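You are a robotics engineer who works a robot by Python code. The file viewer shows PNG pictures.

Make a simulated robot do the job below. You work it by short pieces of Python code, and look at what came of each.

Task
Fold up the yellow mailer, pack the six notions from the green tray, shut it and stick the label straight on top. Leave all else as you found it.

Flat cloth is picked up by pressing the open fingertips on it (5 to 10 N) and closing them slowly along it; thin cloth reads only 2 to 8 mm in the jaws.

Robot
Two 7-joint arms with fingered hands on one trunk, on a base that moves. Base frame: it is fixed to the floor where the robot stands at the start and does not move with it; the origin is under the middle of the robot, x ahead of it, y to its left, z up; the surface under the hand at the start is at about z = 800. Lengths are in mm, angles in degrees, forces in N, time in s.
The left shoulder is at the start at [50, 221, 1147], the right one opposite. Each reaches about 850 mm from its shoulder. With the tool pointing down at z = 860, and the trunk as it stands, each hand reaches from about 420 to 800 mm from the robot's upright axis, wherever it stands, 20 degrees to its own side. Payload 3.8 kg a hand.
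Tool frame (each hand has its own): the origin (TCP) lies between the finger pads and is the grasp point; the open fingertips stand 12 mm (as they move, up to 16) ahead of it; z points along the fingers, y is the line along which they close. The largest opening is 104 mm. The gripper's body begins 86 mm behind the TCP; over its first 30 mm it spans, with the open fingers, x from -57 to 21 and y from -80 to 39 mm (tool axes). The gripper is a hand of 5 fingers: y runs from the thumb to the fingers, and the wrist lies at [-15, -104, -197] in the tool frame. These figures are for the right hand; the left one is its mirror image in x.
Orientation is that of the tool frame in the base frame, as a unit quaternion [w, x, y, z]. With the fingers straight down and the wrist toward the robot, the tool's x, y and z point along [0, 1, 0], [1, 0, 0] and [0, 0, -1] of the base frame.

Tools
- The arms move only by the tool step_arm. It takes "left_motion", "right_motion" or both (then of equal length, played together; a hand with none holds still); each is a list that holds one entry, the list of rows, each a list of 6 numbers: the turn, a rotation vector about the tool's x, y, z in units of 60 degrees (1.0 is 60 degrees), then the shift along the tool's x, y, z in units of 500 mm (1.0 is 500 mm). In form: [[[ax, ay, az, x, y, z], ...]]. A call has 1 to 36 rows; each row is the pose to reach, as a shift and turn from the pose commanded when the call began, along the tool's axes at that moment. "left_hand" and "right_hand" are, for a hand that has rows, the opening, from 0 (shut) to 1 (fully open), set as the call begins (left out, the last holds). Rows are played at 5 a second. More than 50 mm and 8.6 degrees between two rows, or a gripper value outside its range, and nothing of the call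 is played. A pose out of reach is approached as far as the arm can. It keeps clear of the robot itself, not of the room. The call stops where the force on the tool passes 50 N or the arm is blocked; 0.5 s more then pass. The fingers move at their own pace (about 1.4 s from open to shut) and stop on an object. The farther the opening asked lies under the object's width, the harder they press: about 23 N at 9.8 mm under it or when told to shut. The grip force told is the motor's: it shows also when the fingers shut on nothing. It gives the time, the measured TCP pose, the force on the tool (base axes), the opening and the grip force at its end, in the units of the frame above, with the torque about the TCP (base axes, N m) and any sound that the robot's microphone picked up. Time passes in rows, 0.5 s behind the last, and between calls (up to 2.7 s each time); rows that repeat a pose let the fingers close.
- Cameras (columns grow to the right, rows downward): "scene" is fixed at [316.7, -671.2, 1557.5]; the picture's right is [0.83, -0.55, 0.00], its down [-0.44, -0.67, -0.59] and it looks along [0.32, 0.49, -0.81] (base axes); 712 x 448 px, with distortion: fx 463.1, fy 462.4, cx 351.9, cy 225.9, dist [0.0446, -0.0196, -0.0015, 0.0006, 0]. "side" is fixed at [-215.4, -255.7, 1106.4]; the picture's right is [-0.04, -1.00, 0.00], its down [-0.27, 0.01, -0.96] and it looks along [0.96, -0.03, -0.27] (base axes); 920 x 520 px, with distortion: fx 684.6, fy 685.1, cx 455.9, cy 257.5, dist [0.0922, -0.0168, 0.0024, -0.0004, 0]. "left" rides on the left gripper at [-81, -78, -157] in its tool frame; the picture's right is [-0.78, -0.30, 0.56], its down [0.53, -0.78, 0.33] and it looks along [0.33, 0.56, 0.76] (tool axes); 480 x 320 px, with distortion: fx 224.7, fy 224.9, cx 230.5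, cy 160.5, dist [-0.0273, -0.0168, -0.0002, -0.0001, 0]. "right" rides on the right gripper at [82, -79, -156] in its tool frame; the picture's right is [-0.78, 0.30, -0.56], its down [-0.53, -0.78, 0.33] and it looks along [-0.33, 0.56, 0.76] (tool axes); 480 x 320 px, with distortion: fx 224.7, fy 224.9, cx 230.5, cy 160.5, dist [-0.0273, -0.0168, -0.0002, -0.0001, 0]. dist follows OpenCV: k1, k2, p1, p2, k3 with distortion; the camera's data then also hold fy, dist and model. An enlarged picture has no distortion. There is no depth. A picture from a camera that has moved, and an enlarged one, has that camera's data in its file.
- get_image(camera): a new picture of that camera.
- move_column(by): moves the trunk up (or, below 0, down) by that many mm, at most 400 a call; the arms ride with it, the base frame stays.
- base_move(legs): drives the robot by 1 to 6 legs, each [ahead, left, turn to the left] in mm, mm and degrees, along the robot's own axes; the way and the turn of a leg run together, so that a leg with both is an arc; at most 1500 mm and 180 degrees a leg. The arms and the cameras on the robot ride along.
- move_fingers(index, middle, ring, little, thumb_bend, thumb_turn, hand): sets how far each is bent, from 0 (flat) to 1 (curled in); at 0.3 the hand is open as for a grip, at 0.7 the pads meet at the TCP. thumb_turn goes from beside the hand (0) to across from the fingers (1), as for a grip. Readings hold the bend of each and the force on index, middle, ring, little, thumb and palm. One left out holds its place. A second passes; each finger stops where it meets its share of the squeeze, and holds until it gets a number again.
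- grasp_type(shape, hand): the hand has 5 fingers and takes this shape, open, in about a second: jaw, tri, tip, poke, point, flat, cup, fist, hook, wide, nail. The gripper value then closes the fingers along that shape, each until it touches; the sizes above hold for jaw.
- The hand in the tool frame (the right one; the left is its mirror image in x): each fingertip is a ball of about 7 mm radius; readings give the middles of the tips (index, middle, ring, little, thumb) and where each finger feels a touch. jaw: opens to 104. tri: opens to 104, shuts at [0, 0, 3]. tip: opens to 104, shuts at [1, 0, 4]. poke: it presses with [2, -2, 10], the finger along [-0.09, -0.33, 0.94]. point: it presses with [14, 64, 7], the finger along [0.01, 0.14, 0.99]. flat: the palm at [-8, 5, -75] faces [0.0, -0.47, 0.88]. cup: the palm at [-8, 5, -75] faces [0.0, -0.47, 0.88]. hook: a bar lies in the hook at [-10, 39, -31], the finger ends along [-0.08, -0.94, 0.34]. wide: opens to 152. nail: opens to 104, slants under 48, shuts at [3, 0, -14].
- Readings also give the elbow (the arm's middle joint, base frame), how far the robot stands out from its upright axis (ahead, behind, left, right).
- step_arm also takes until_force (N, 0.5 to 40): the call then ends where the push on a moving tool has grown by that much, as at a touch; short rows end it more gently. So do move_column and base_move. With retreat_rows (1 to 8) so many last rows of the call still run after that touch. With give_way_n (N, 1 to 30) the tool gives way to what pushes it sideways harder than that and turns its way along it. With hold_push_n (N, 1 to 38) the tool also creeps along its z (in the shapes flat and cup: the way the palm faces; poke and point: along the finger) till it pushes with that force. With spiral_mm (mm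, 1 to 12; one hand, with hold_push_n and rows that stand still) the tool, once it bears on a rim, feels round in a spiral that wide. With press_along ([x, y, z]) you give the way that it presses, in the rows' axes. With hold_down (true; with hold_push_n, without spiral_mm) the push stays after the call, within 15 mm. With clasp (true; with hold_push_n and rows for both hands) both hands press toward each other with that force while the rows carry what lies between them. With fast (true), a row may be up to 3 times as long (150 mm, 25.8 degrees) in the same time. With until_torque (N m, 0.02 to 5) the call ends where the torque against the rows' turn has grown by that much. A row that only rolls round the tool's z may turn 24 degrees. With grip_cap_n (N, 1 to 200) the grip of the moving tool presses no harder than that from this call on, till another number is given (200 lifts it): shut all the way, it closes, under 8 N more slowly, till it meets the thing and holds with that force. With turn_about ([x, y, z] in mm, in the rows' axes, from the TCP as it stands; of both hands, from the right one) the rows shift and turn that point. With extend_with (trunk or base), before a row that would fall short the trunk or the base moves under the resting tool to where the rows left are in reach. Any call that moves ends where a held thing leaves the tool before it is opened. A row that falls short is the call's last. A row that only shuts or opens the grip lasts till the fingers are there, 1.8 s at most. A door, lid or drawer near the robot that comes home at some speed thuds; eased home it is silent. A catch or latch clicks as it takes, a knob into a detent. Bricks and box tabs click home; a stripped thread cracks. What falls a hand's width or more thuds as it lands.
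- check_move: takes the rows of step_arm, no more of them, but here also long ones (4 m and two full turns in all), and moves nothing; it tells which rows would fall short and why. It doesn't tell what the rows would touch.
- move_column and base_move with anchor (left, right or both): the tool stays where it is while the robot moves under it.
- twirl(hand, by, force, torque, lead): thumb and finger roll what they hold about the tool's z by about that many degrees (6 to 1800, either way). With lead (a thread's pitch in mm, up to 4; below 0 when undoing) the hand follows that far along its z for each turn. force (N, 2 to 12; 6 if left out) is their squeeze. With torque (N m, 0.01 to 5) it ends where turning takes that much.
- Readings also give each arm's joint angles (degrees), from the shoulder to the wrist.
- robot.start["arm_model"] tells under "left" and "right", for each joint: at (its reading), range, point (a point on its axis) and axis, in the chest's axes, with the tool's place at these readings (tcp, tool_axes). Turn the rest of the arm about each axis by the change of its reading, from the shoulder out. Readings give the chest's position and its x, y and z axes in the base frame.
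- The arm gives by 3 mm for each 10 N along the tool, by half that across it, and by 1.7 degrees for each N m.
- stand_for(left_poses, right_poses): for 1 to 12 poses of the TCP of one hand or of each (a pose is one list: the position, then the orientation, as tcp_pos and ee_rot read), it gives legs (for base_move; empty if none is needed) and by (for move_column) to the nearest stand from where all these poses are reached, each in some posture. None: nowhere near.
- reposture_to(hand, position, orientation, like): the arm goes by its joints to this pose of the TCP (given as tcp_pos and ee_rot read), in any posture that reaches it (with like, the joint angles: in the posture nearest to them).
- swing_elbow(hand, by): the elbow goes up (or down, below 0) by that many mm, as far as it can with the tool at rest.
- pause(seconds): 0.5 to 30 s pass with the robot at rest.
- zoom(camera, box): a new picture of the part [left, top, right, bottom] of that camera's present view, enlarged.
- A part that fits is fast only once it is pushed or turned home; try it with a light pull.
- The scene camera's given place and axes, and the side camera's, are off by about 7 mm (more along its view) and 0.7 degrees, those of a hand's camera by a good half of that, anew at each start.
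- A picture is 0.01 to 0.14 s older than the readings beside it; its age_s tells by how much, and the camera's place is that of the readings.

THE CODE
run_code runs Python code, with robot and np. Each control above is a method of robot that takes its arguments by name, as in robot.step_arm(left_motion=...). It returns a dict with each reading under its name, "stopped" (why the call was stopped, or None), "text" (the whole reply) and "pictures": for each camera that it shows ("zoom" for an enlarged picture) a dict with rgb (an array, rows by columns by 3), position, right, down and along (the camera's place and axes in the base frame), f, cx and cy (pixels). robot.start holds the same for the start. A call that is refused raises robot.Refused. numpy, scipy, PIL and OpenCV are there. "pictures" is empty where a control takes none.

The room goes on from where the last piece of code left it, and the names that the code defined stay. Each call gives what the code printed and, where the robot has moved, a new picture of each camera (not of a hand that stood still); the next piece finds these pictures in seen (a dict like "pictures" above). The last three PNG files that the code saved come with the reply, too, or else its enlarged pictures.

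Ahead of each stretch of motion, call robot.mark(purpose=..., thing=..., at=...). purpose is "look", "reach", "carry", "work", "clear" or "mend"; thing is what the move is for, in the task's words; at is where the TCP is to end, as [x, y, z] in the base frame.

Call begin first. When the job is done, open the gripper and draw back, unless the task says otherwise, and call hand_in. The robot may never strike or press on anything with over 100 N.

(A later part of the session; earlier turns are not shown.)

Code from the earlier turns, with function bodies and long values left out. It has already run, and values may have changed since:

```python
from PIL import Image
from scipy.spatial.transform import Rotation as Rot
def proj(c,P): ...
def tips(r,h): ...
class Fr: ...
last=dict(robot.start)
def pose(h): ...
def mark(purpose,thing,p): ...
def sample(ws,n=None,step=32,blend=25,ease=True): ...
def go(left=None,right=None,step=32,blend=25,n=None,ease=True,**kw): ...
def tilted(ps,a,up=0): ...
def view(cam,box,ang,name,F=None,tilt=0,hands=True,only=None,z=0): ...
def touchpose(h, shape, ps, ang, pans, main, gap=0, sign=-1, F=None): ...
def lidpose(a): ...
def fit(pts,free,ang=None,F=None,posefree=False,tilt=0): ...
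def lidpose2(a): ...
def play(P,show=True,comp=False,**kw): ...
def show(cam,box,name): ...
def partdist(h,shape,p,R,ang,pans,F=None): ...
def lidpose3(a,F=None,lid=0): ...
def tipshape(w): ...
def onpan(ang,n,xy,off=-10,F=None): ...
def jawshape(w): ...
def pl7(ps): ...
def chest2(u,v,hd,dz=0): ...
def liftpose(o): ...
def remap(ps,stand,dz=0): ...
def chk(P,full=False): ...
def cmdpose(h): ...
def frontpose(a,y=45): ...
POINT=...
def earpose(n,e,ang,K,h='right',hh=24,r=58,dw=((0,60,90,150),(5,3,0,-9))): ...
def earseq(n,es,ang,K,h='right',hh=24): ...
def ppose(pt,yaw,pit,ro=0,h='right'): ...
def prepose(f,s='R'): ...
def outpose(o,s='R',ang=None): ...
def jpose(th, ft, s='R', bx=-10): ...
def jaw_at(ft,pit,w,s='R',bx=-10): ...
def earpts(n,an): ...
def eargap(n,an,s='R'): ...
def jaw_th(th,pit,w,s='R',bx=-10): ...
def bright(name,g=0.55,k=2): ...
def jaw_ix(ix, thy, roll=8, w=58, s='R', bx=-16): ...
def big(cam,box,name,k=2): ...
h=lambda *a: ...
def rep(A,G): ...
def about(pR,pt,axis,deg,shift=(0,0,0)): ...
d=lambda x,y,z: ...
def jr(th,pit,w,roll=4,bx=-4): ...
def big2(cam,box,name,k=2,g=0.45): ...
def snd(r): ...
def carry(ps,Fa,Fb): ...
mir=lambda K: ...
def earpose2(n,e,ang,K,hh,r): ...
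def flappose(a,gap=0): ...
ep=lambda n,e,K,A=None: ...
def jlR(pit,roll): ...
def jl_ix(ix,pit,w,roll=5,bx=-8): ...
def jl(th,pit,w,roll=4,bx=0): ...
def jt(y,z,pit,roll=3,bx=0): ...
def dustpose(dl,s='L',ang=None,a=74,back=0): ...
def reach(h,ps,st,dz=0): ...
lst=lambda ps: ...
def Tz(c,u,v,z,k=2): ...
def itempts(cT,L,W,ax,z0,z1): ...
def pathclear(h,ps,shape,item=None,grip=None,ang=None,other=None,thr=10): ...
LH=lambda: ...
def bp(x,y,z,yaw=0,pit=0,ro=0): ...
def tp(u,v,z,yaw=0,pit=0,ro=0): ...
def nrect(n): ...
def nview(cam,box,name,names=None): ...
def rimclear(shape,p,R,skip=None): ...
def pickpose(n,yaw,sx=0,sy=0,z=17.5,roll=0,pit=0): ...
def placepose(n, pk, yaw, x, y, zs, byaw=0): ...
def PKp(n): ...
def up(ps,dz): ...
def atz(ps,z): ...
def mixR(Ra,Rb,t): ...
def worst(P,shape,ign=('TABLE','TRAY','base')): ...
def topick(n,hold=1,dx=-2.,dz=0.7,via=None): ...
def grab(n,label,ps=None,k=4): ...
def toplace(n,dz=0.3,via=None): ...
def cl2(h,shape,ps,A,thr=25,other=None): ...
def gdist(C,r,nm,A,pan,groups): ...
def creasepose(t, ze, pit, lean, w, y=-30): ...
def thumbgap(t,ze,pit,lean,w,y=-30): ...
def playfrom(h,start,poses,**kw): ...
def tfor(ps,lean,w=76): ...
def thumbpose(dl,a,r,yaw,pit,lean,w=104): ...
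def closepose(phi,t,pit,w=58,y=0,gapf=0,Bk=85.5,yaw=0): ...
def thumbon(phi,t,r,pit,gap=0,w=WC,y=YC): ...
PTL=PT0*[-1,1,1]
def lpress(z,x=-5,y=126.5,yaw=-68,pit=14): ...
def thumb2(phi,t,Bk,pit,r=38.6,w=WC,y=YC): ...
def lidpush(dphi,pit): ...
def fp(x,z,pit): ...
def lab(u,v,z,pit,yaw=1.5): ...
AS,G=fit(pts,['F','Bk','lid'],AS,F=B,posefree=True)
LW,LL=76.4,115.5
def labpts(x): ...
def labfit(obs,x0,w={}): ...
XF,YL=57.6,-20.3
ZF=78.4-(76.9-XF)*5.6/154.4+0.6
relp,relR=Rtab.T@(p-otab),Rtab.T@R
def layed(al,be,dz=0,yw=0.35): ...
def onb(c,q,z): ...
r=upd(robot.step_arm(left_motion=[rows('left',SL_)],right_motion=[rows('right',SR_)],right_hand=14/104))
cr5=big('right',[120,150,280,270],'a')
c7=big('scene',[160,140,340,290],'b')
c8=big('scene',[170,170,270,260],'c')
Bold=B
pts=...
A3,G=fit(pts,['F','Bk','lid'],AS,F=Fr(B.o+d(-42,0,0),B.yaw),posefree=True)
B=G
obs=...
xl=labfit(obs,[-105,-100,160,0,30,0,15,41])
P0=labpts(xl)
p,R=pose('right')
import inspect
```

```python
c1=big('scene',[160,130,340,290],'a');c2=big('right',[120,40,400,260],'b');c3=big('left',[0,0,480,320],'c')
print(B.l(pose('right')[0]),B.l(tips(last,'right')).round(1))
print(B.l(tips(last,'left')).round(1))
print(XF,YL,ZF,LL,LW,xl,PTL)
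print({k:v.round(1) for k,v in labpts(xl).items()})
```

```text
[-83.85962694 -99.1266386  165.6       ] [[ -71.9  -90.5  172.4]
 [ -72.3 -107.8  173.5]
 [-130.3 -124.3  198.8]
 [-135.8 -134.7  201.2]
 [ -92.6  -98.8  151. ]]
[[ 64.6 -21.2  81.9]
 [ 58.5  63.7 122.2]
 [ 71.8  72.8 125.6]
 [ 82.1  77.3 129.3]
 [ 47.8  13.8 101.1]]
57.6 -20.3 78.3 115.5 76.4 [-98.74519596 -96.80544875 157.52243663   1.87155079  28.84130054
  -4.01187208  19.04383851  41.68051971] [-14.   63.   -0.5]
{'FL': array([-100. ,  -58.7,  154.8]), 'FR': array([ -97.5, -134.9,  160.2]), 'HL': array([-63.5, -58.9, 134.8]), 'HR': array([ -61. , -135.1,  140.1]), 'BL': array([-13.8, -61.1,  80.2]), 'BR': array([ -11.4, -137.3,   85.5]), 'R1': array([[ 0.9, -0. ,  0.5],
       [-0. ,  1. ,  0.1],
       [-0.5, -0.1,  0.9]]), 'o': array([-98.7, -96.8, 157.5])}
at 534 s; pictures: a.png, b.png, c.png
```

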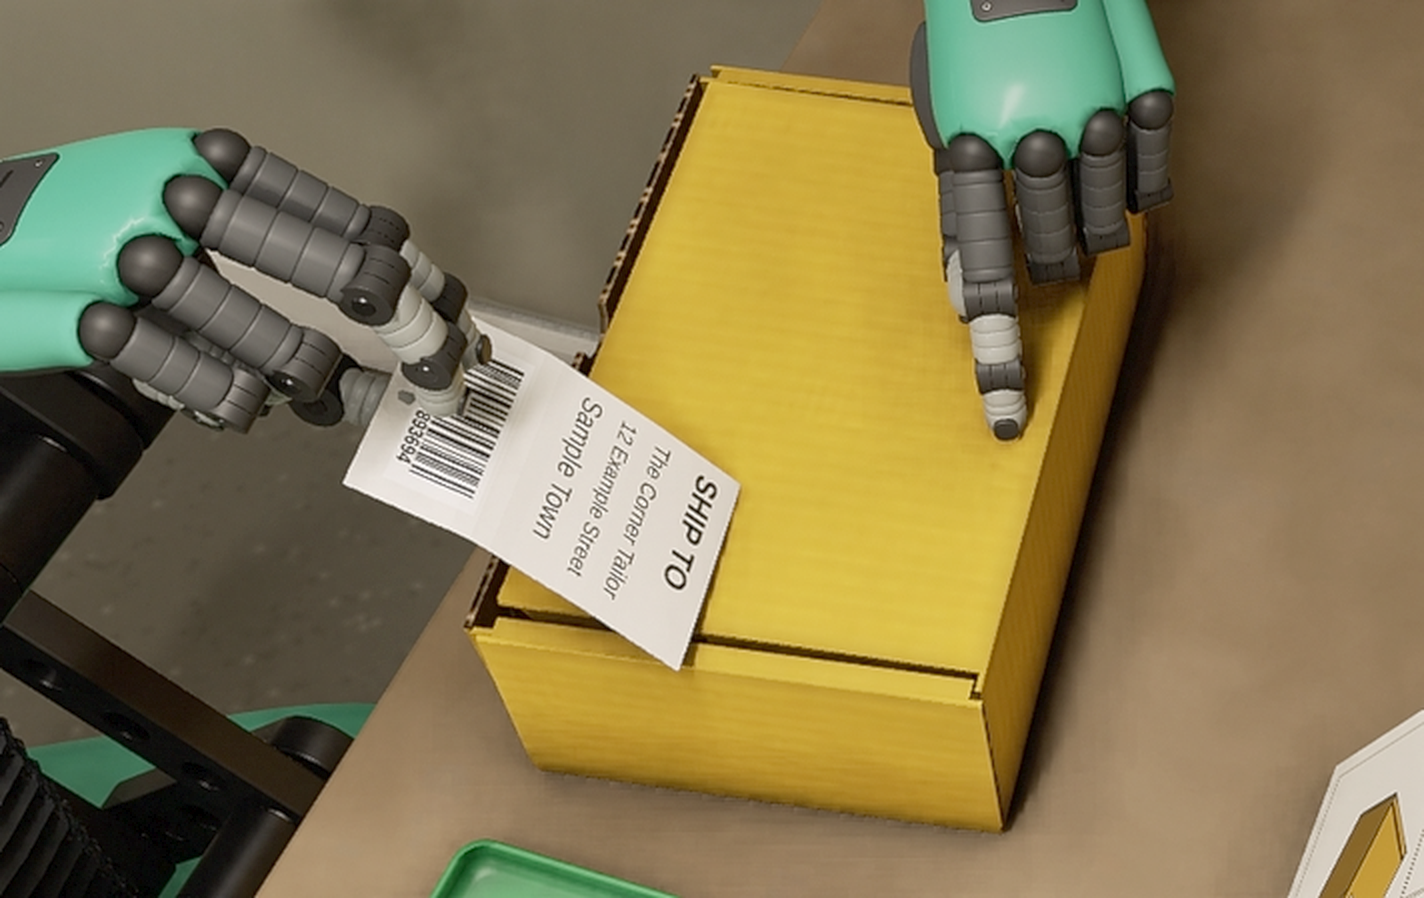

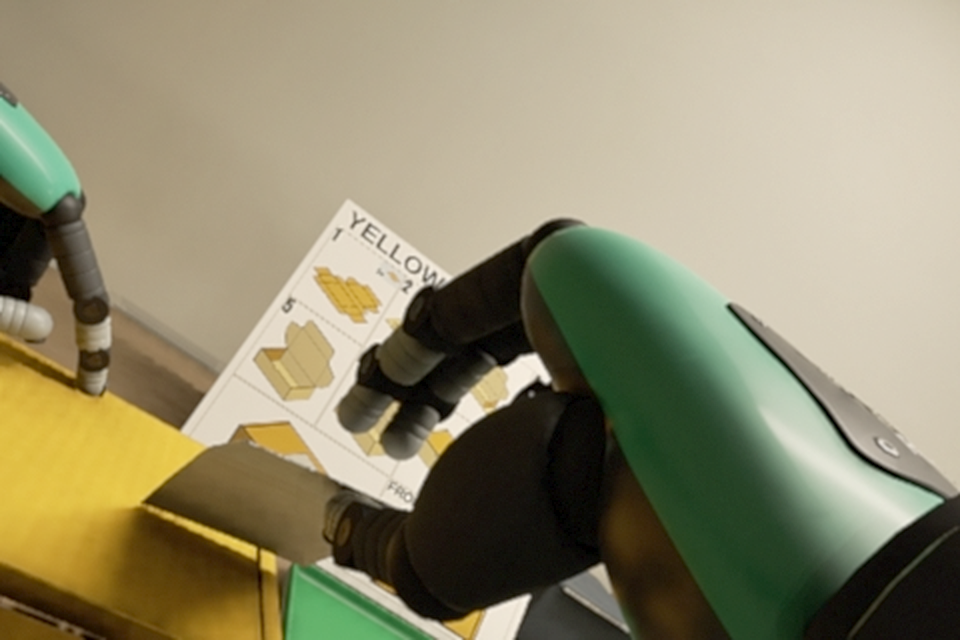

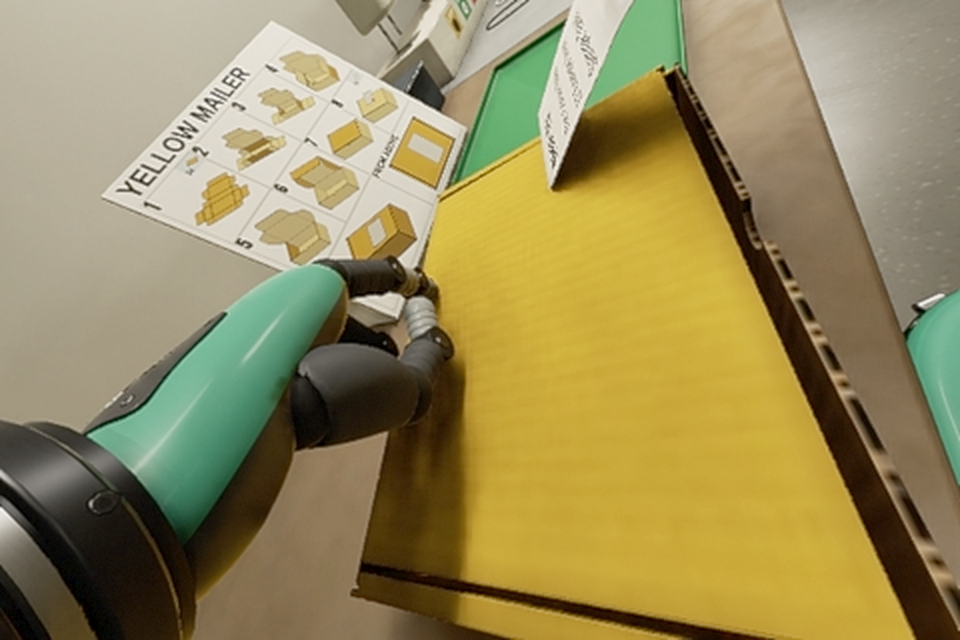

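```python
print('relp',relp,'relR',relR.round(2))
def pit_of(R):
    z=B.R.T@R[:,2];return np.degrees(np.arctan2(z[0],-z[2]))
for al,be in[(30,25),(38,-1),(30,-1)]:
    p,R=layed(al,be-al if be<0 else be);print(al,be,B.l(p).round(1),pit_of(R))
PR=[bp(-84,-99,166,0,48),bp(-80,-80,185,0,54),bp(-40,-20,175,0,62),bp(-38,-20,130,0,58),bp(-42,-20,100,0,52),bp(-40,-20,90,0,30),bp(-36,-20,88,0,10),bp(-36,-20,88,0,0),bp(-60,-20,92,0,0)]
PL=[lpress(105,60,-10,-68,12),lpress(110,0,50,-70,12),lpress(105,-50,55,-70,12),lpress(80,-50,55,-70,12),lpress(100,-10,30,-80,14),lpress(80,25,5,-85,16),lpress(80,25,5,-85,16),lpress(80,25,5,-85,16),lpress(80,25,5,-85,16)]
print(chk({'right':PR,'left':PL}))
print(A3,AS)
```

```text
relp [12.56532314 -2.65513966  2.86682751] relR [[-0.01 -0.08  1.  ]
 [ 1.   -0.07 -0.  ]
 [ 0.07  0.99  0.08]]
30 25 [-33.1 -23.5 126.5] 64.44361634374845
38 -1 [-20.9 -23.4  52. ] 56.44355954328139
30 -1 [-29.4 -23.5  57.3] 64.44361634374845
every row is in reach
{'stopped': None, 'text': 'every row is in reach\nleft fingertips at the last pose, as now bent (base frame): [[522.0, -116.0, 876.0], [590.0, -64.0, 913.0], [604.0, -69.0, 917.0], [615.0, -76.0, 921.0], [542.0, -82.0, 894.0]]\nright fingertips at the last pose, as now bent (base frame): [[453.0, -82.0, 890.0], [441.0, -96.0, 890.0], [415.0, -94.0, 950.0], [407.0, -101.0, 956.0], [424.0, -68.0, 891.0]]', 'every row is in reach': '', 'left fingertips at the last pose, as now bent (base frame)': [[522.0, -116.0, 876.0], [590.0, -64.0, 913.0], [604.0, -69.0, 917.0], [615.0, -76.0, 921.0], [542.0, -82.0, 894.0]], 'right fingertips at the last pose, as now bent (base frame)': [[453.0, -82.0, 890.0], [441.0, -96.0, 890.0], [415.0, -94.0, 950.0], [407.0, -101.0, 956.0], [424.0, -68.0, 891.0]], 'pictures': {}}
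{'F': 86.1, 'Bk': 92.1, 'lid': 87.2, 'DR': 101.3, 'FL': 90, 'FR': 90, 'BL': 90, 'BR': 90, 'OL': 90, 'OR': 90, 'SL': 75, 'SR': 75, 'IL': 105, 'IR': 105, 'DL': 102.6, 'tuck': 89} {'F': 86.0, 'Bk': 92.2, 'lid': 89.9, 'DR': 101.3, 'FL': 90, 'FR': 90, 'BL': 90, 'BR': 90, 'OL': 90, 'OR': 90, 'SL': 75, 'SR': 75, 'IL': 105, 'IR': 105, 'DL': 102.6, 'tuck': 89}
at 534 s; pictures: scene, side
```

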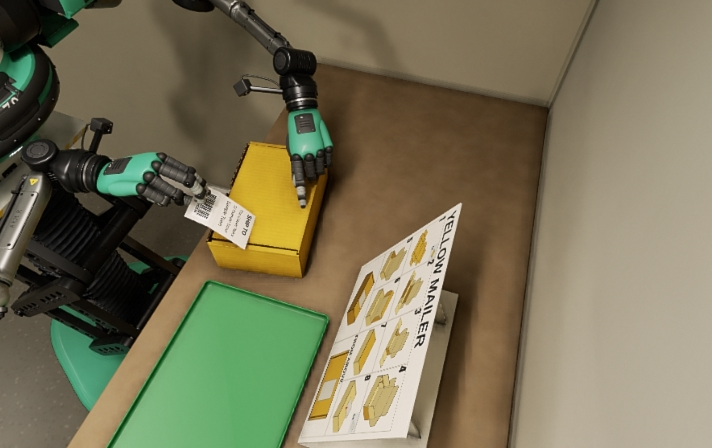

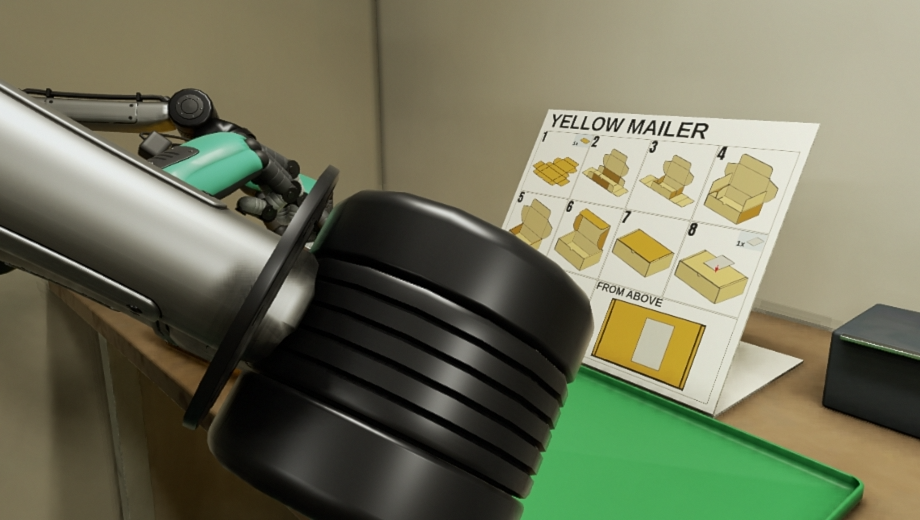

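```python
hov=bp(-40,-22,172,0,62)
mark('mend','label',hov[0])
pR=pose('right')
PR=[pR]*5+sample([pR,bp(-80,-88,188,0,52),bp(-55,-45,184,0,59),hov],n=9,blend=20)
PL=sample([pose('left'),lpress(104,60,-16,-68,12),lpress(108,10,48,-69,12),lpress(96,-52,58,-70,12)],n=14,blend=20)
for i in range(0,14,3): print(i,cl2('left',POINT,PL[i],A3,12))
r=play({'right':PR,'left':PL},comp=True,right_hand=0,grip_cap_n=8)
c1=big('scene',[160,130,340,290],'a');c2=big('right',[60,100,340,320],'b');c3=big('left',[120,0,480,240],'c')
print(B.l(pose('right')[0]),B.l(tips(last,'right')).round(1),B.l(tips(last,'left'))[0].round(1))
```

```text
0 {'Bk:index': 7.0, 'lid:index': -1.0}
3 {}
6 {}
9 {}
12 {'lid:index': 9.0}
t 537.9 stopped: None {}
  right T [  86.8 -551.9  176.3] F [0.3 0.4 0.1] w 0.0 ff [3.6, 2.7, 0.0, 0.0, 5.5, 0.1] q [60, 16, -100, 119, -49, -96, 89] elb [ -67. -926.  194.]
  left T [  43.2 -412.5   87.2] F [-0.6  0.4 -0.4] w 0.0 ff [0.0, 0.0, 0.0, 0.0, 0.0, 0.0] q [36, 96, -52, 127, 120, -30, -53] elb [-280. -133.  388.]
[-38.94127639 -22.05270147 173.3       ] [[ -35.   -12.6  171.7]
 [ -35.5  -30.8  174. ]
 [ -98.4  -47.6  199.2]
 [-103.9  -59.4  201.1]
 [ -41.7  -21.5  163.5]] [-51.   59.5  95.1]
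at 538 s; pictures: scene, right, left, side, a.png, b.png, c.png
```

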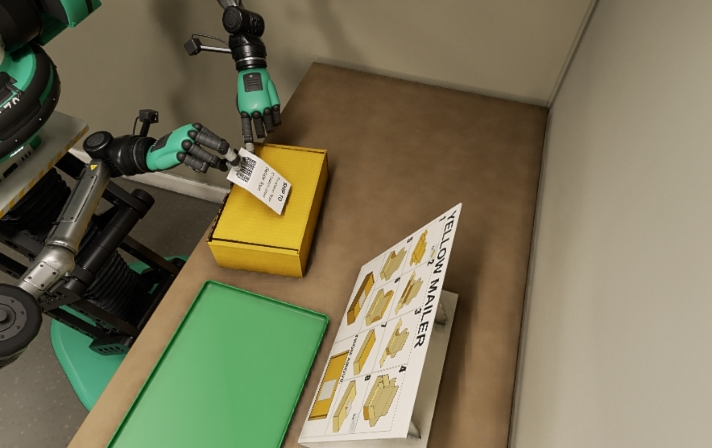

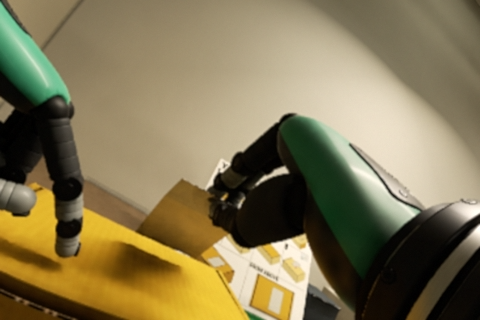

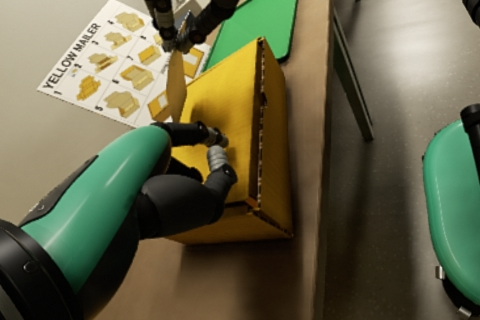

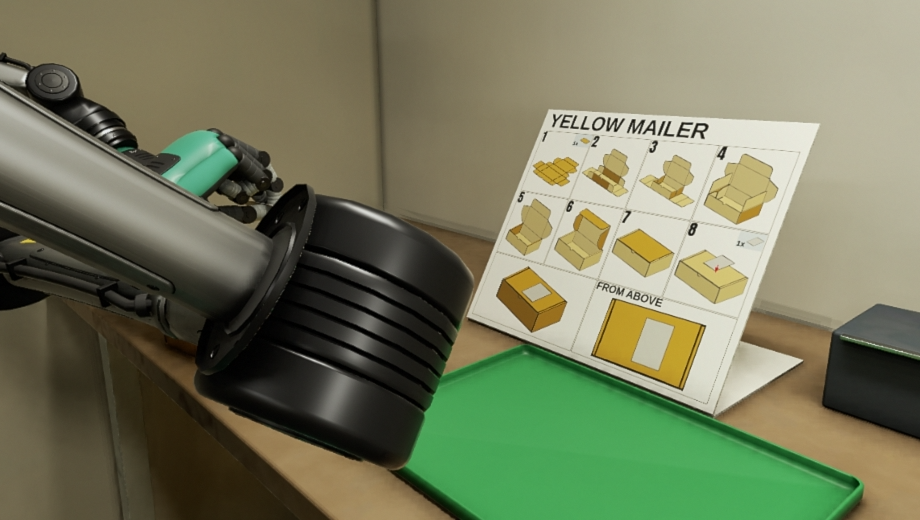

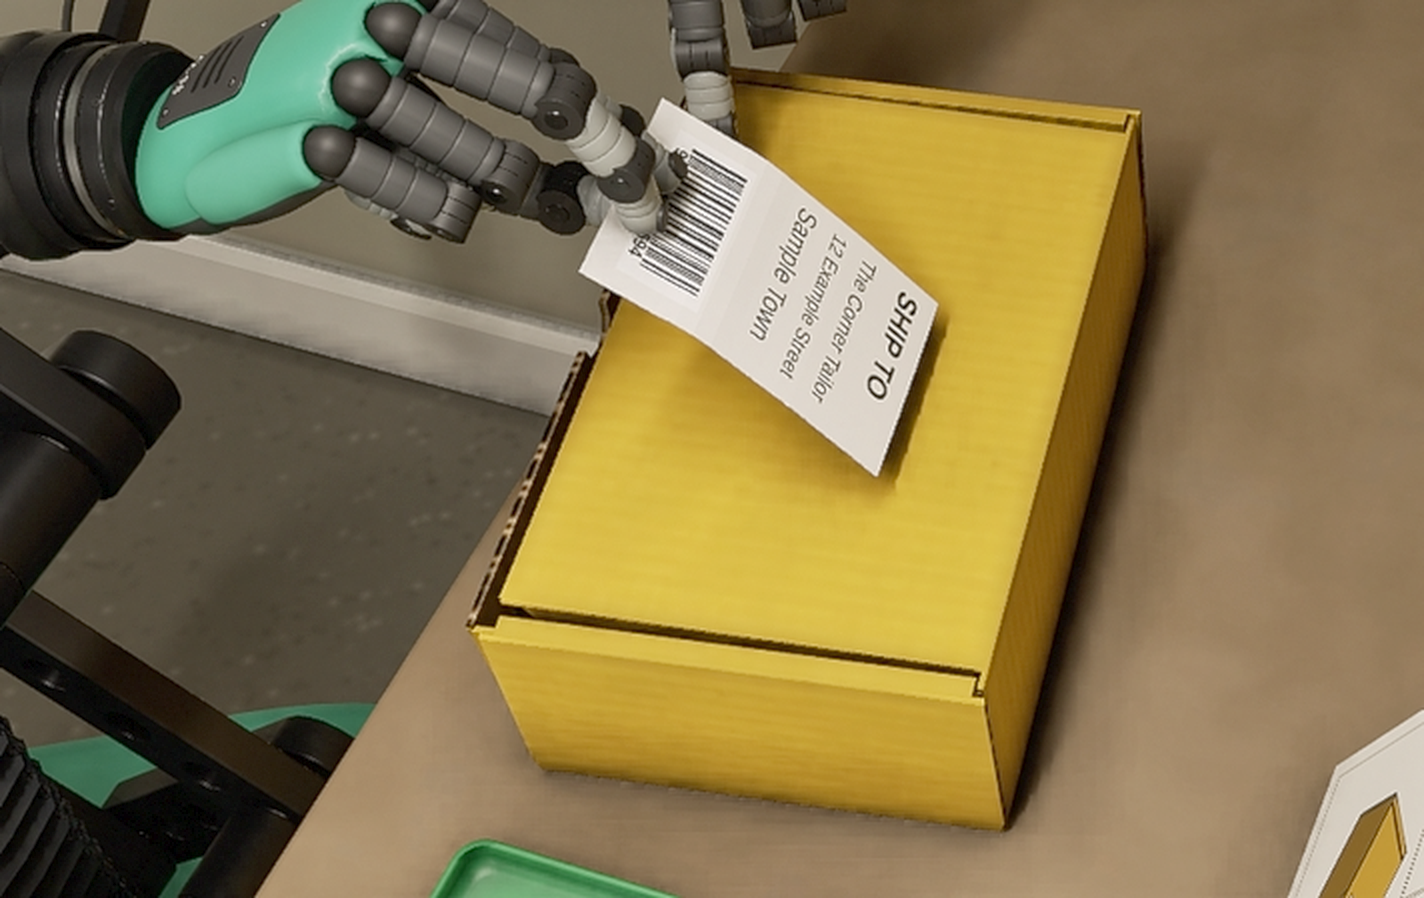

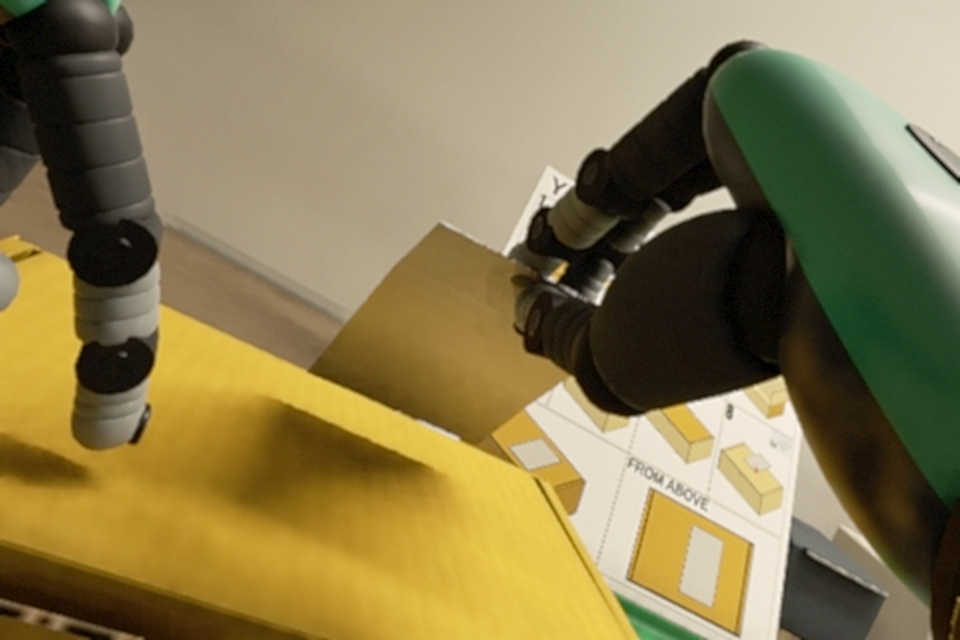

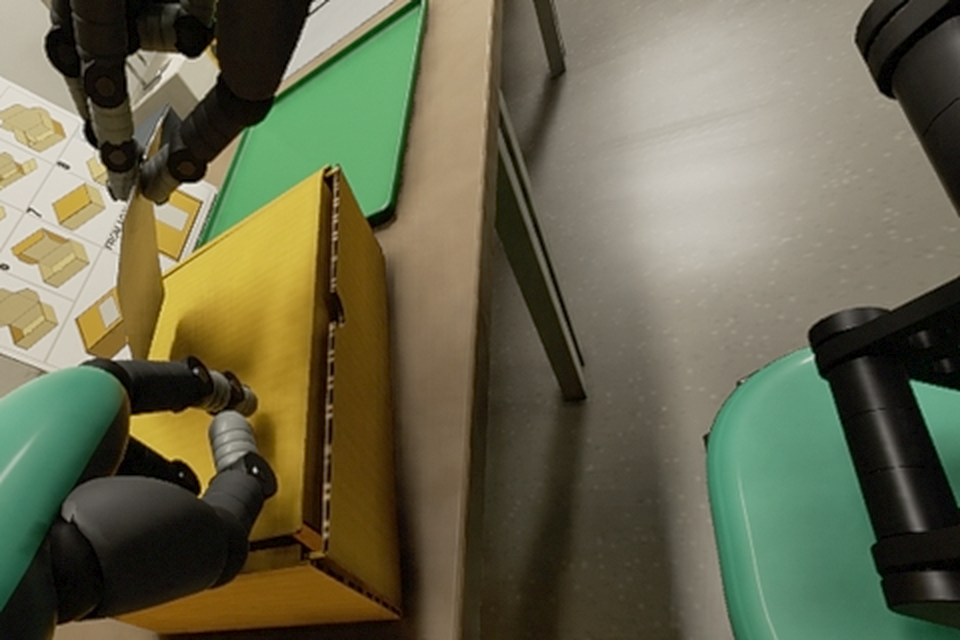

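```python
tg=lpress(70,-52,58,-70,12)
mark('mend','yellow mailer lid',tg[0])
r=go(left=[tg],n=7,ease=False,until_force=12)
print(B.l(tips(last,'left'))[0].round(1),snd(r))
c1=big('scene',[160,130,340,290],'a');c2=big('right',[60,100,340,320],'b');c3=big('left',[120,0,480,240],'c')
```

```text
t 540.1 stopped: stopped in row 7 (left hand): the force on the tool changed by as much as was asked; the commanded pose now lies on the row's line, as far along as the tool got {}
  left T [  42.5 -415.4   68.4] F [-0.8  1.6  6.2] w 0.0 ff [5.7, 0.0, 0.1, 0.1, 0.0, 0.1] q [35, 94, -55, 125, 125, -27, -62] elb [-276. -133.  375.]
[-52.9  57.2  78.9] []
at 540 s; pictures: scene, left, side, a.png, b.png, c.png
```

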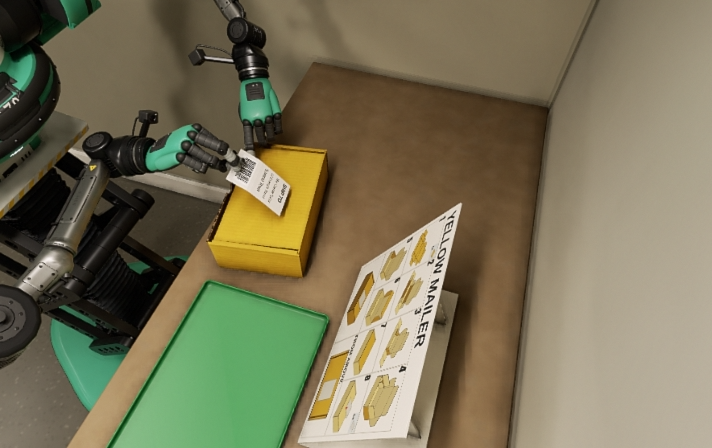

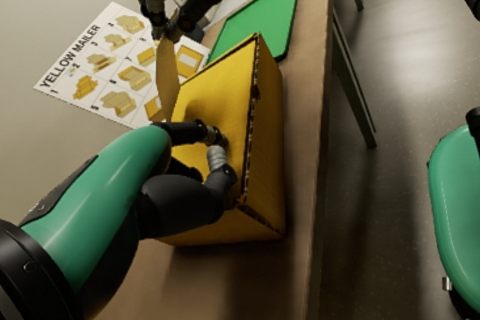

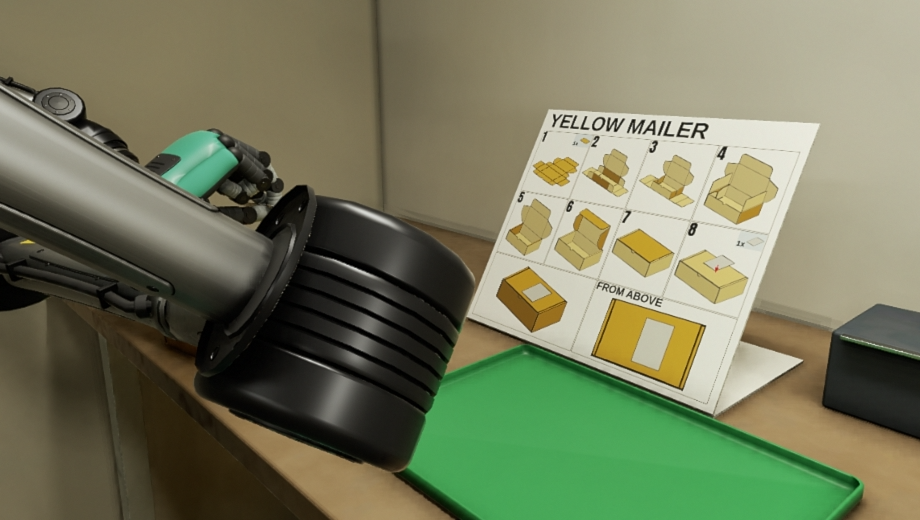

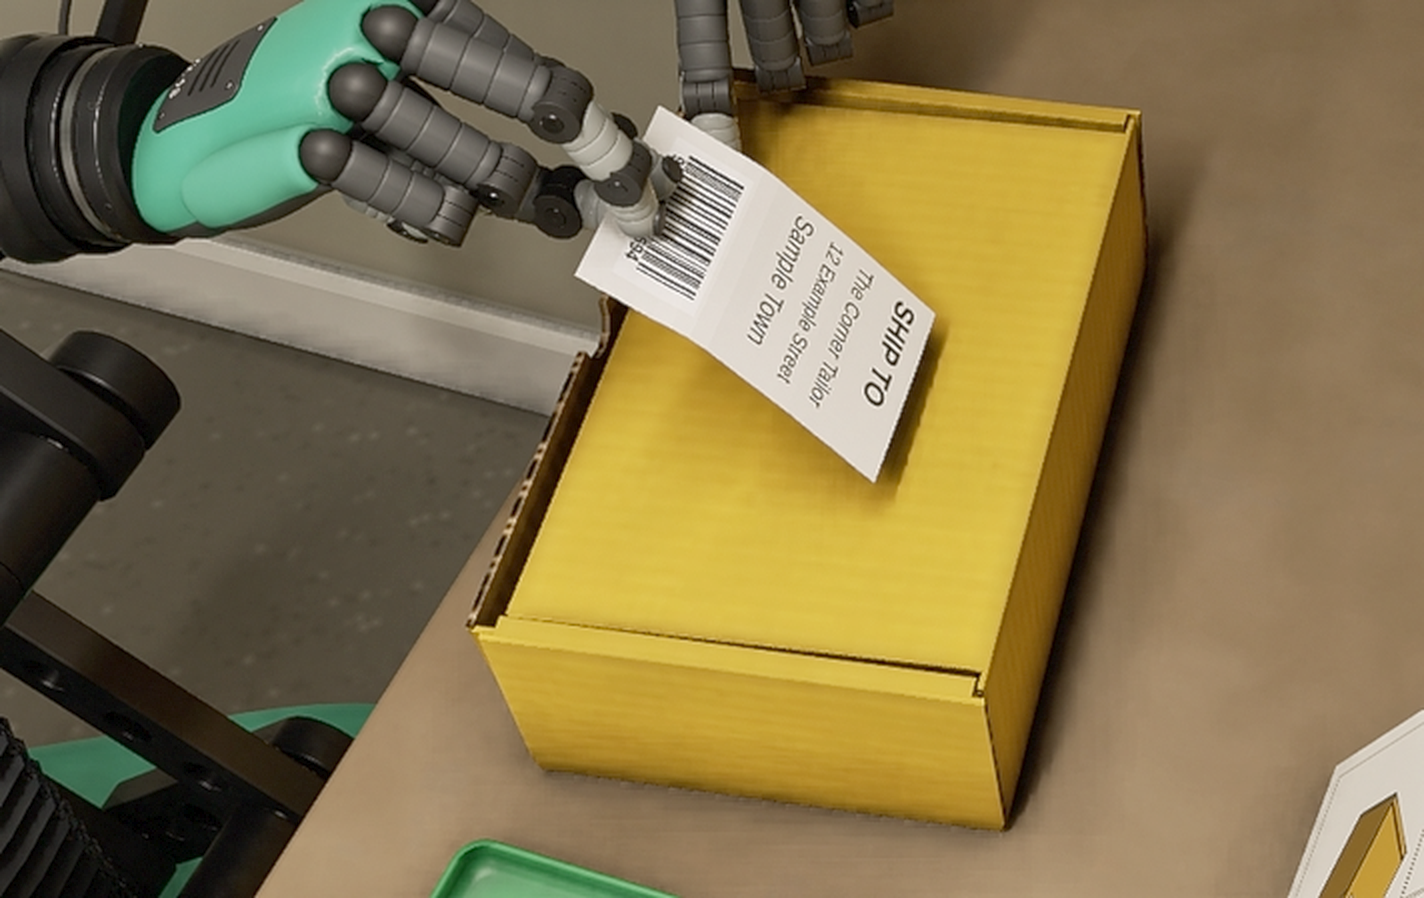

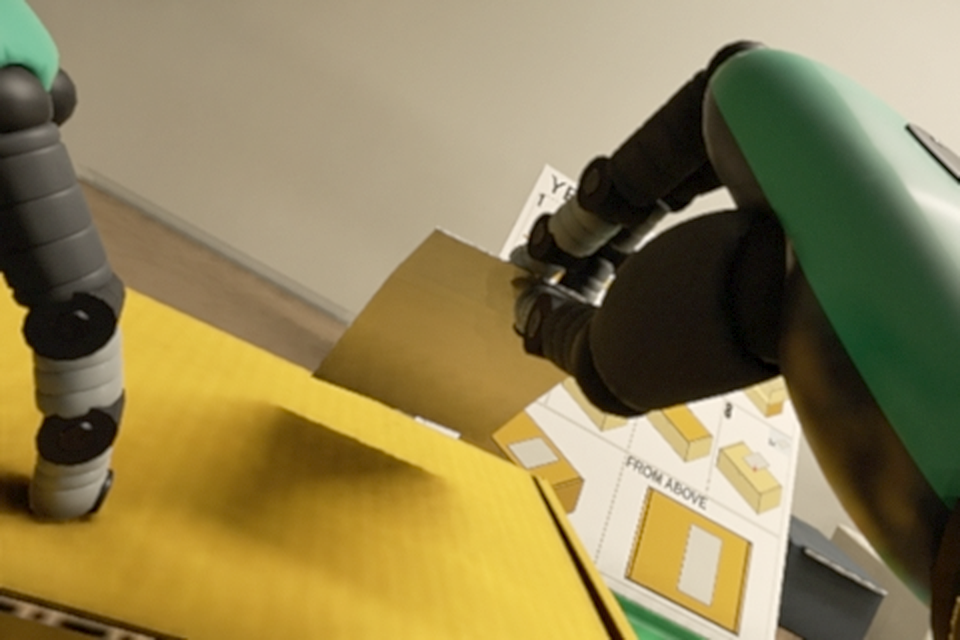

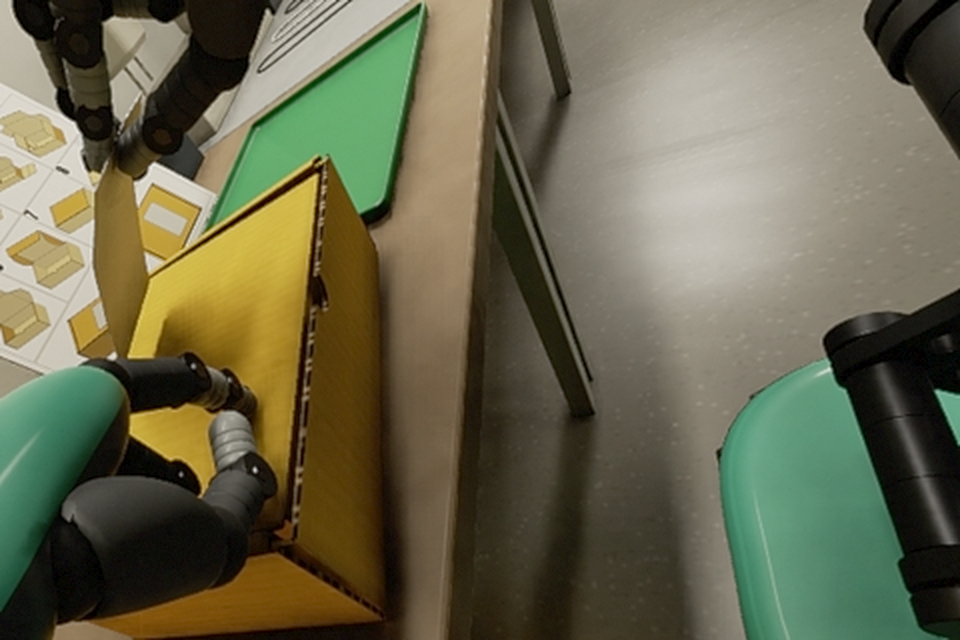

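```python
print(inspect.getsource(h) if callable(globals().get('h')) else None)
obs=[(c1,'FL',h(660,106),1),(c1,'FR',h(575,274),1),(c1,'HL',h(772,172),.4),(c1,'HR',h(692,339),.5),(c1,'BL',h(935,313),1),(c1,'BR',h(874,482),1),
     (c2,'FL',h(437,228),1),(c2,'BL',h(313,375),1),(c2,'HL',h(389,275),.3)]
xl=labfit(obs,[-50,-22,172,0,30,0,20,41])
P_=labpts(xl);print({k:v.round(1) for k,v in P_.items() if k!='R1'})
print(B.l(pose('right')[0]),pit_of(pose('right')[1]),B.l(tips(last,'right')).round(1))
from PIL import ImageDraw
def drawlab(c,x,name,extra=[]):
    im=Image.fromarray(c['rgb']).resize((c['rgb'].shape[1]*2,c['rgb'].shape[0]*2),Image.LANCZOS);D=ImageDraw.Draw(im);P_=labpts(x)
    for n in['FL','FR','HL','HR','BL','BR']:
        q=proj(c,B.w(P_[n]))*2+.5;D.ellipse([q[0]-3,q[1]-3,q[0]+3,q[1]+3],outline='red');D.text((q[0]+5,q[1]),n,fill='red')
    for e in extra:
        q=proj(c,B.w(e))*2+.5;D.ellipse([q[0]-3,q[1]-3,q[0]+3,q[1]+3],outline='blue')
    im.save(name+'.png')
drawlab(c1,xl,'a');drawlab(c2,xl,'b');drawlab(c3,xl,'c')
```

```text
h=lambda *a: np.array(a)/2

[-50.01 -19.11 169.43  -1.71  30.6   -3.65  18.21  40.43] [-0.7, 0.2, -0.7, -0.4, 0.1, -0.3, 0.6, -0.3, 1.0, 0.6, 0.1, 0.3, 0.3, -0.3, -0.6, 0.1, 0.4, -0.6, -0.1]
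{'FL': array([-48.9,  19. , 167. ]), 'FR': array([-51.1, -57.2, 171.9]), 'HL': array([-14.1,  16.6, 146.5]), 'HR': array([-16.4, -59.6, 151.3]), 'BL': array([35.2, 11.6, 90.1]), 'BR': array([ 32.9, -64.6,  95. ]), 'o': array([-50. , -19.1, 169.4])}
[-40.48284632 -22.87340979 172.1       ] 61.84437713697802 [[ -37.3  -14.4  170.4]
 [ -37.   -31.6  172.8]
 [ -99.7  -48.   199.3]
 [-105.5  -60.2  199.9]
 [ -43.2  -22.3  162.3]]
at 540 s; pictures: a.png, b.png, c.png
```

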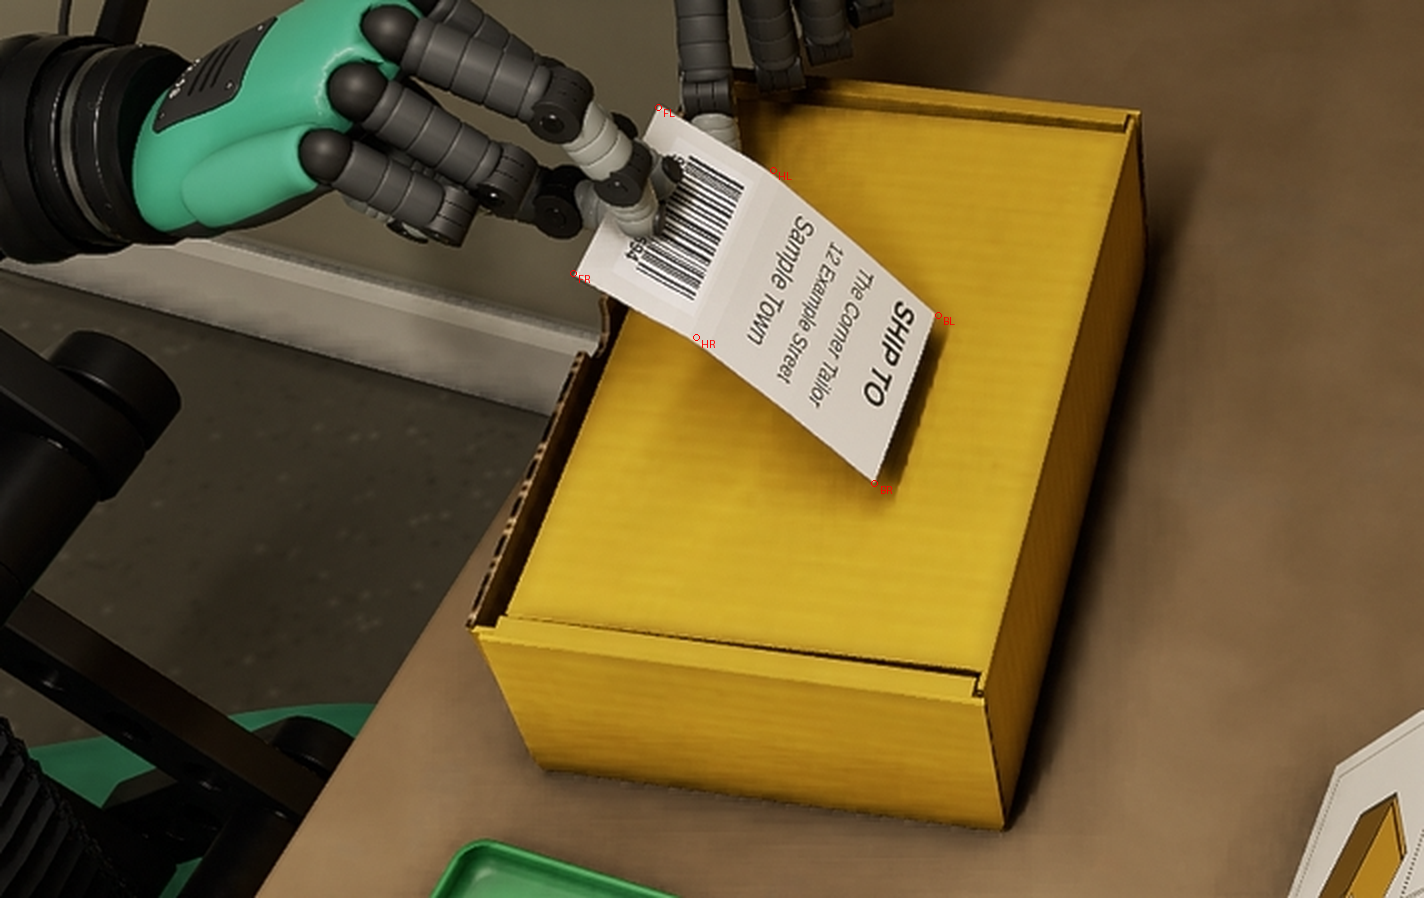

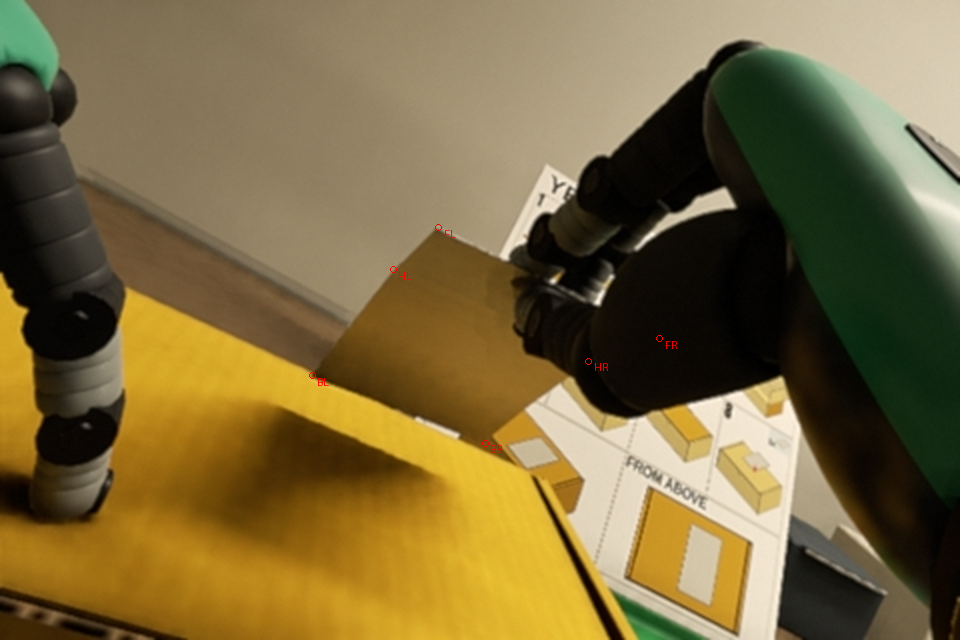

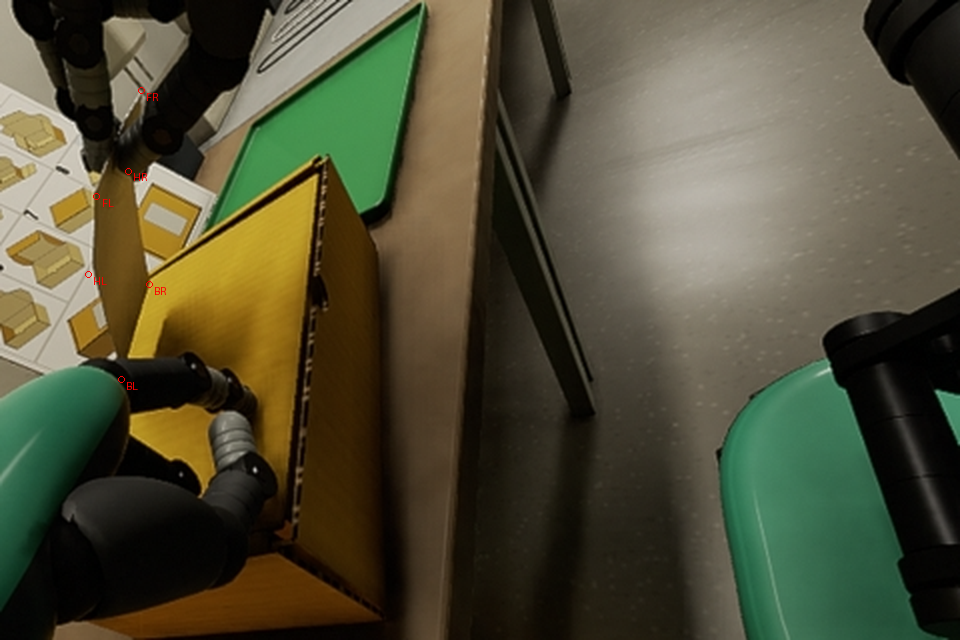

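```python
def setrel():
    global relp,relR
    p,R=pose('right');Rtab=B.R@labpts(xl)['R1'];otab=B.w(xl[:3]);relp=Rtab.T@(p-otab);relR=Rtab.T@R
setrel()
tg=layed(30.6,48.8,dz=7,yw=0.2);print(B.l(tg[0]),pit_of(tg[1]))
mark('mend','label',tg[0])
r=go(right=[tg],n=5)
c1=big('scene',[160,130,340,290],'a');c2=big('right',[60,100,340,320],'b');c3=big('left',[120,0,480,240],'c')
def predlab():
    p,R=pose('right');Rtab=R@relR.T;o=B.l(p-Rtab@relp);M=B.R.T@Rtab
    yw,ro,dr=Rot.from_matrix(M).as_euler('ZXY',degrees=True);return np.r_[o,yw,dr,ro,xl[6],xl[7]]
xp=predlab();print(xp.round(2),{k:v.round(1) for k,v in labpts(xp).items() if k!='R1'})
drawlab(c1,xp,'a');drawlab(c2,xp,'b');drawlab(c3,xp,'c')
```

```text
[-16.99836014 -24.1986658  164.80431243] 61.96305750126218
t 541.6 stopped: None {}
  right T [ 106.3 -551.4  168.9] F [-0.4  0.8  0.2] w 0.0 ff [4.2, 2.5, 0.1, 0.1, 6.0, 0.0] q [60, 18, -99, 116, -49, -90, 95] elb [ -69. -936.  195.]
[-2.9290e+01 -2.1230e+01  1.6343e+02  4.0000e-01  3.0430e+01 -1.0000e-02
  1.8210e+01  4.0430e+01] {'FL': array([-29.6,  17. , 163.4]), 'FR': array([-29. , -59.4, 163.4]), 'HL': array([  5.3,  17.2, 142.9]), 'HR': array([  5.8, -59.2, 143. ]), 'BL': array([54.9, 17.6, 86.6]), 'BR': array([ 55.4, -58.8,  86.6]), 'o': array([-29.3, -21.2, 163.4])}
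at 542 s; pictures: scene, right, side, a.png, b.png, c.png
```

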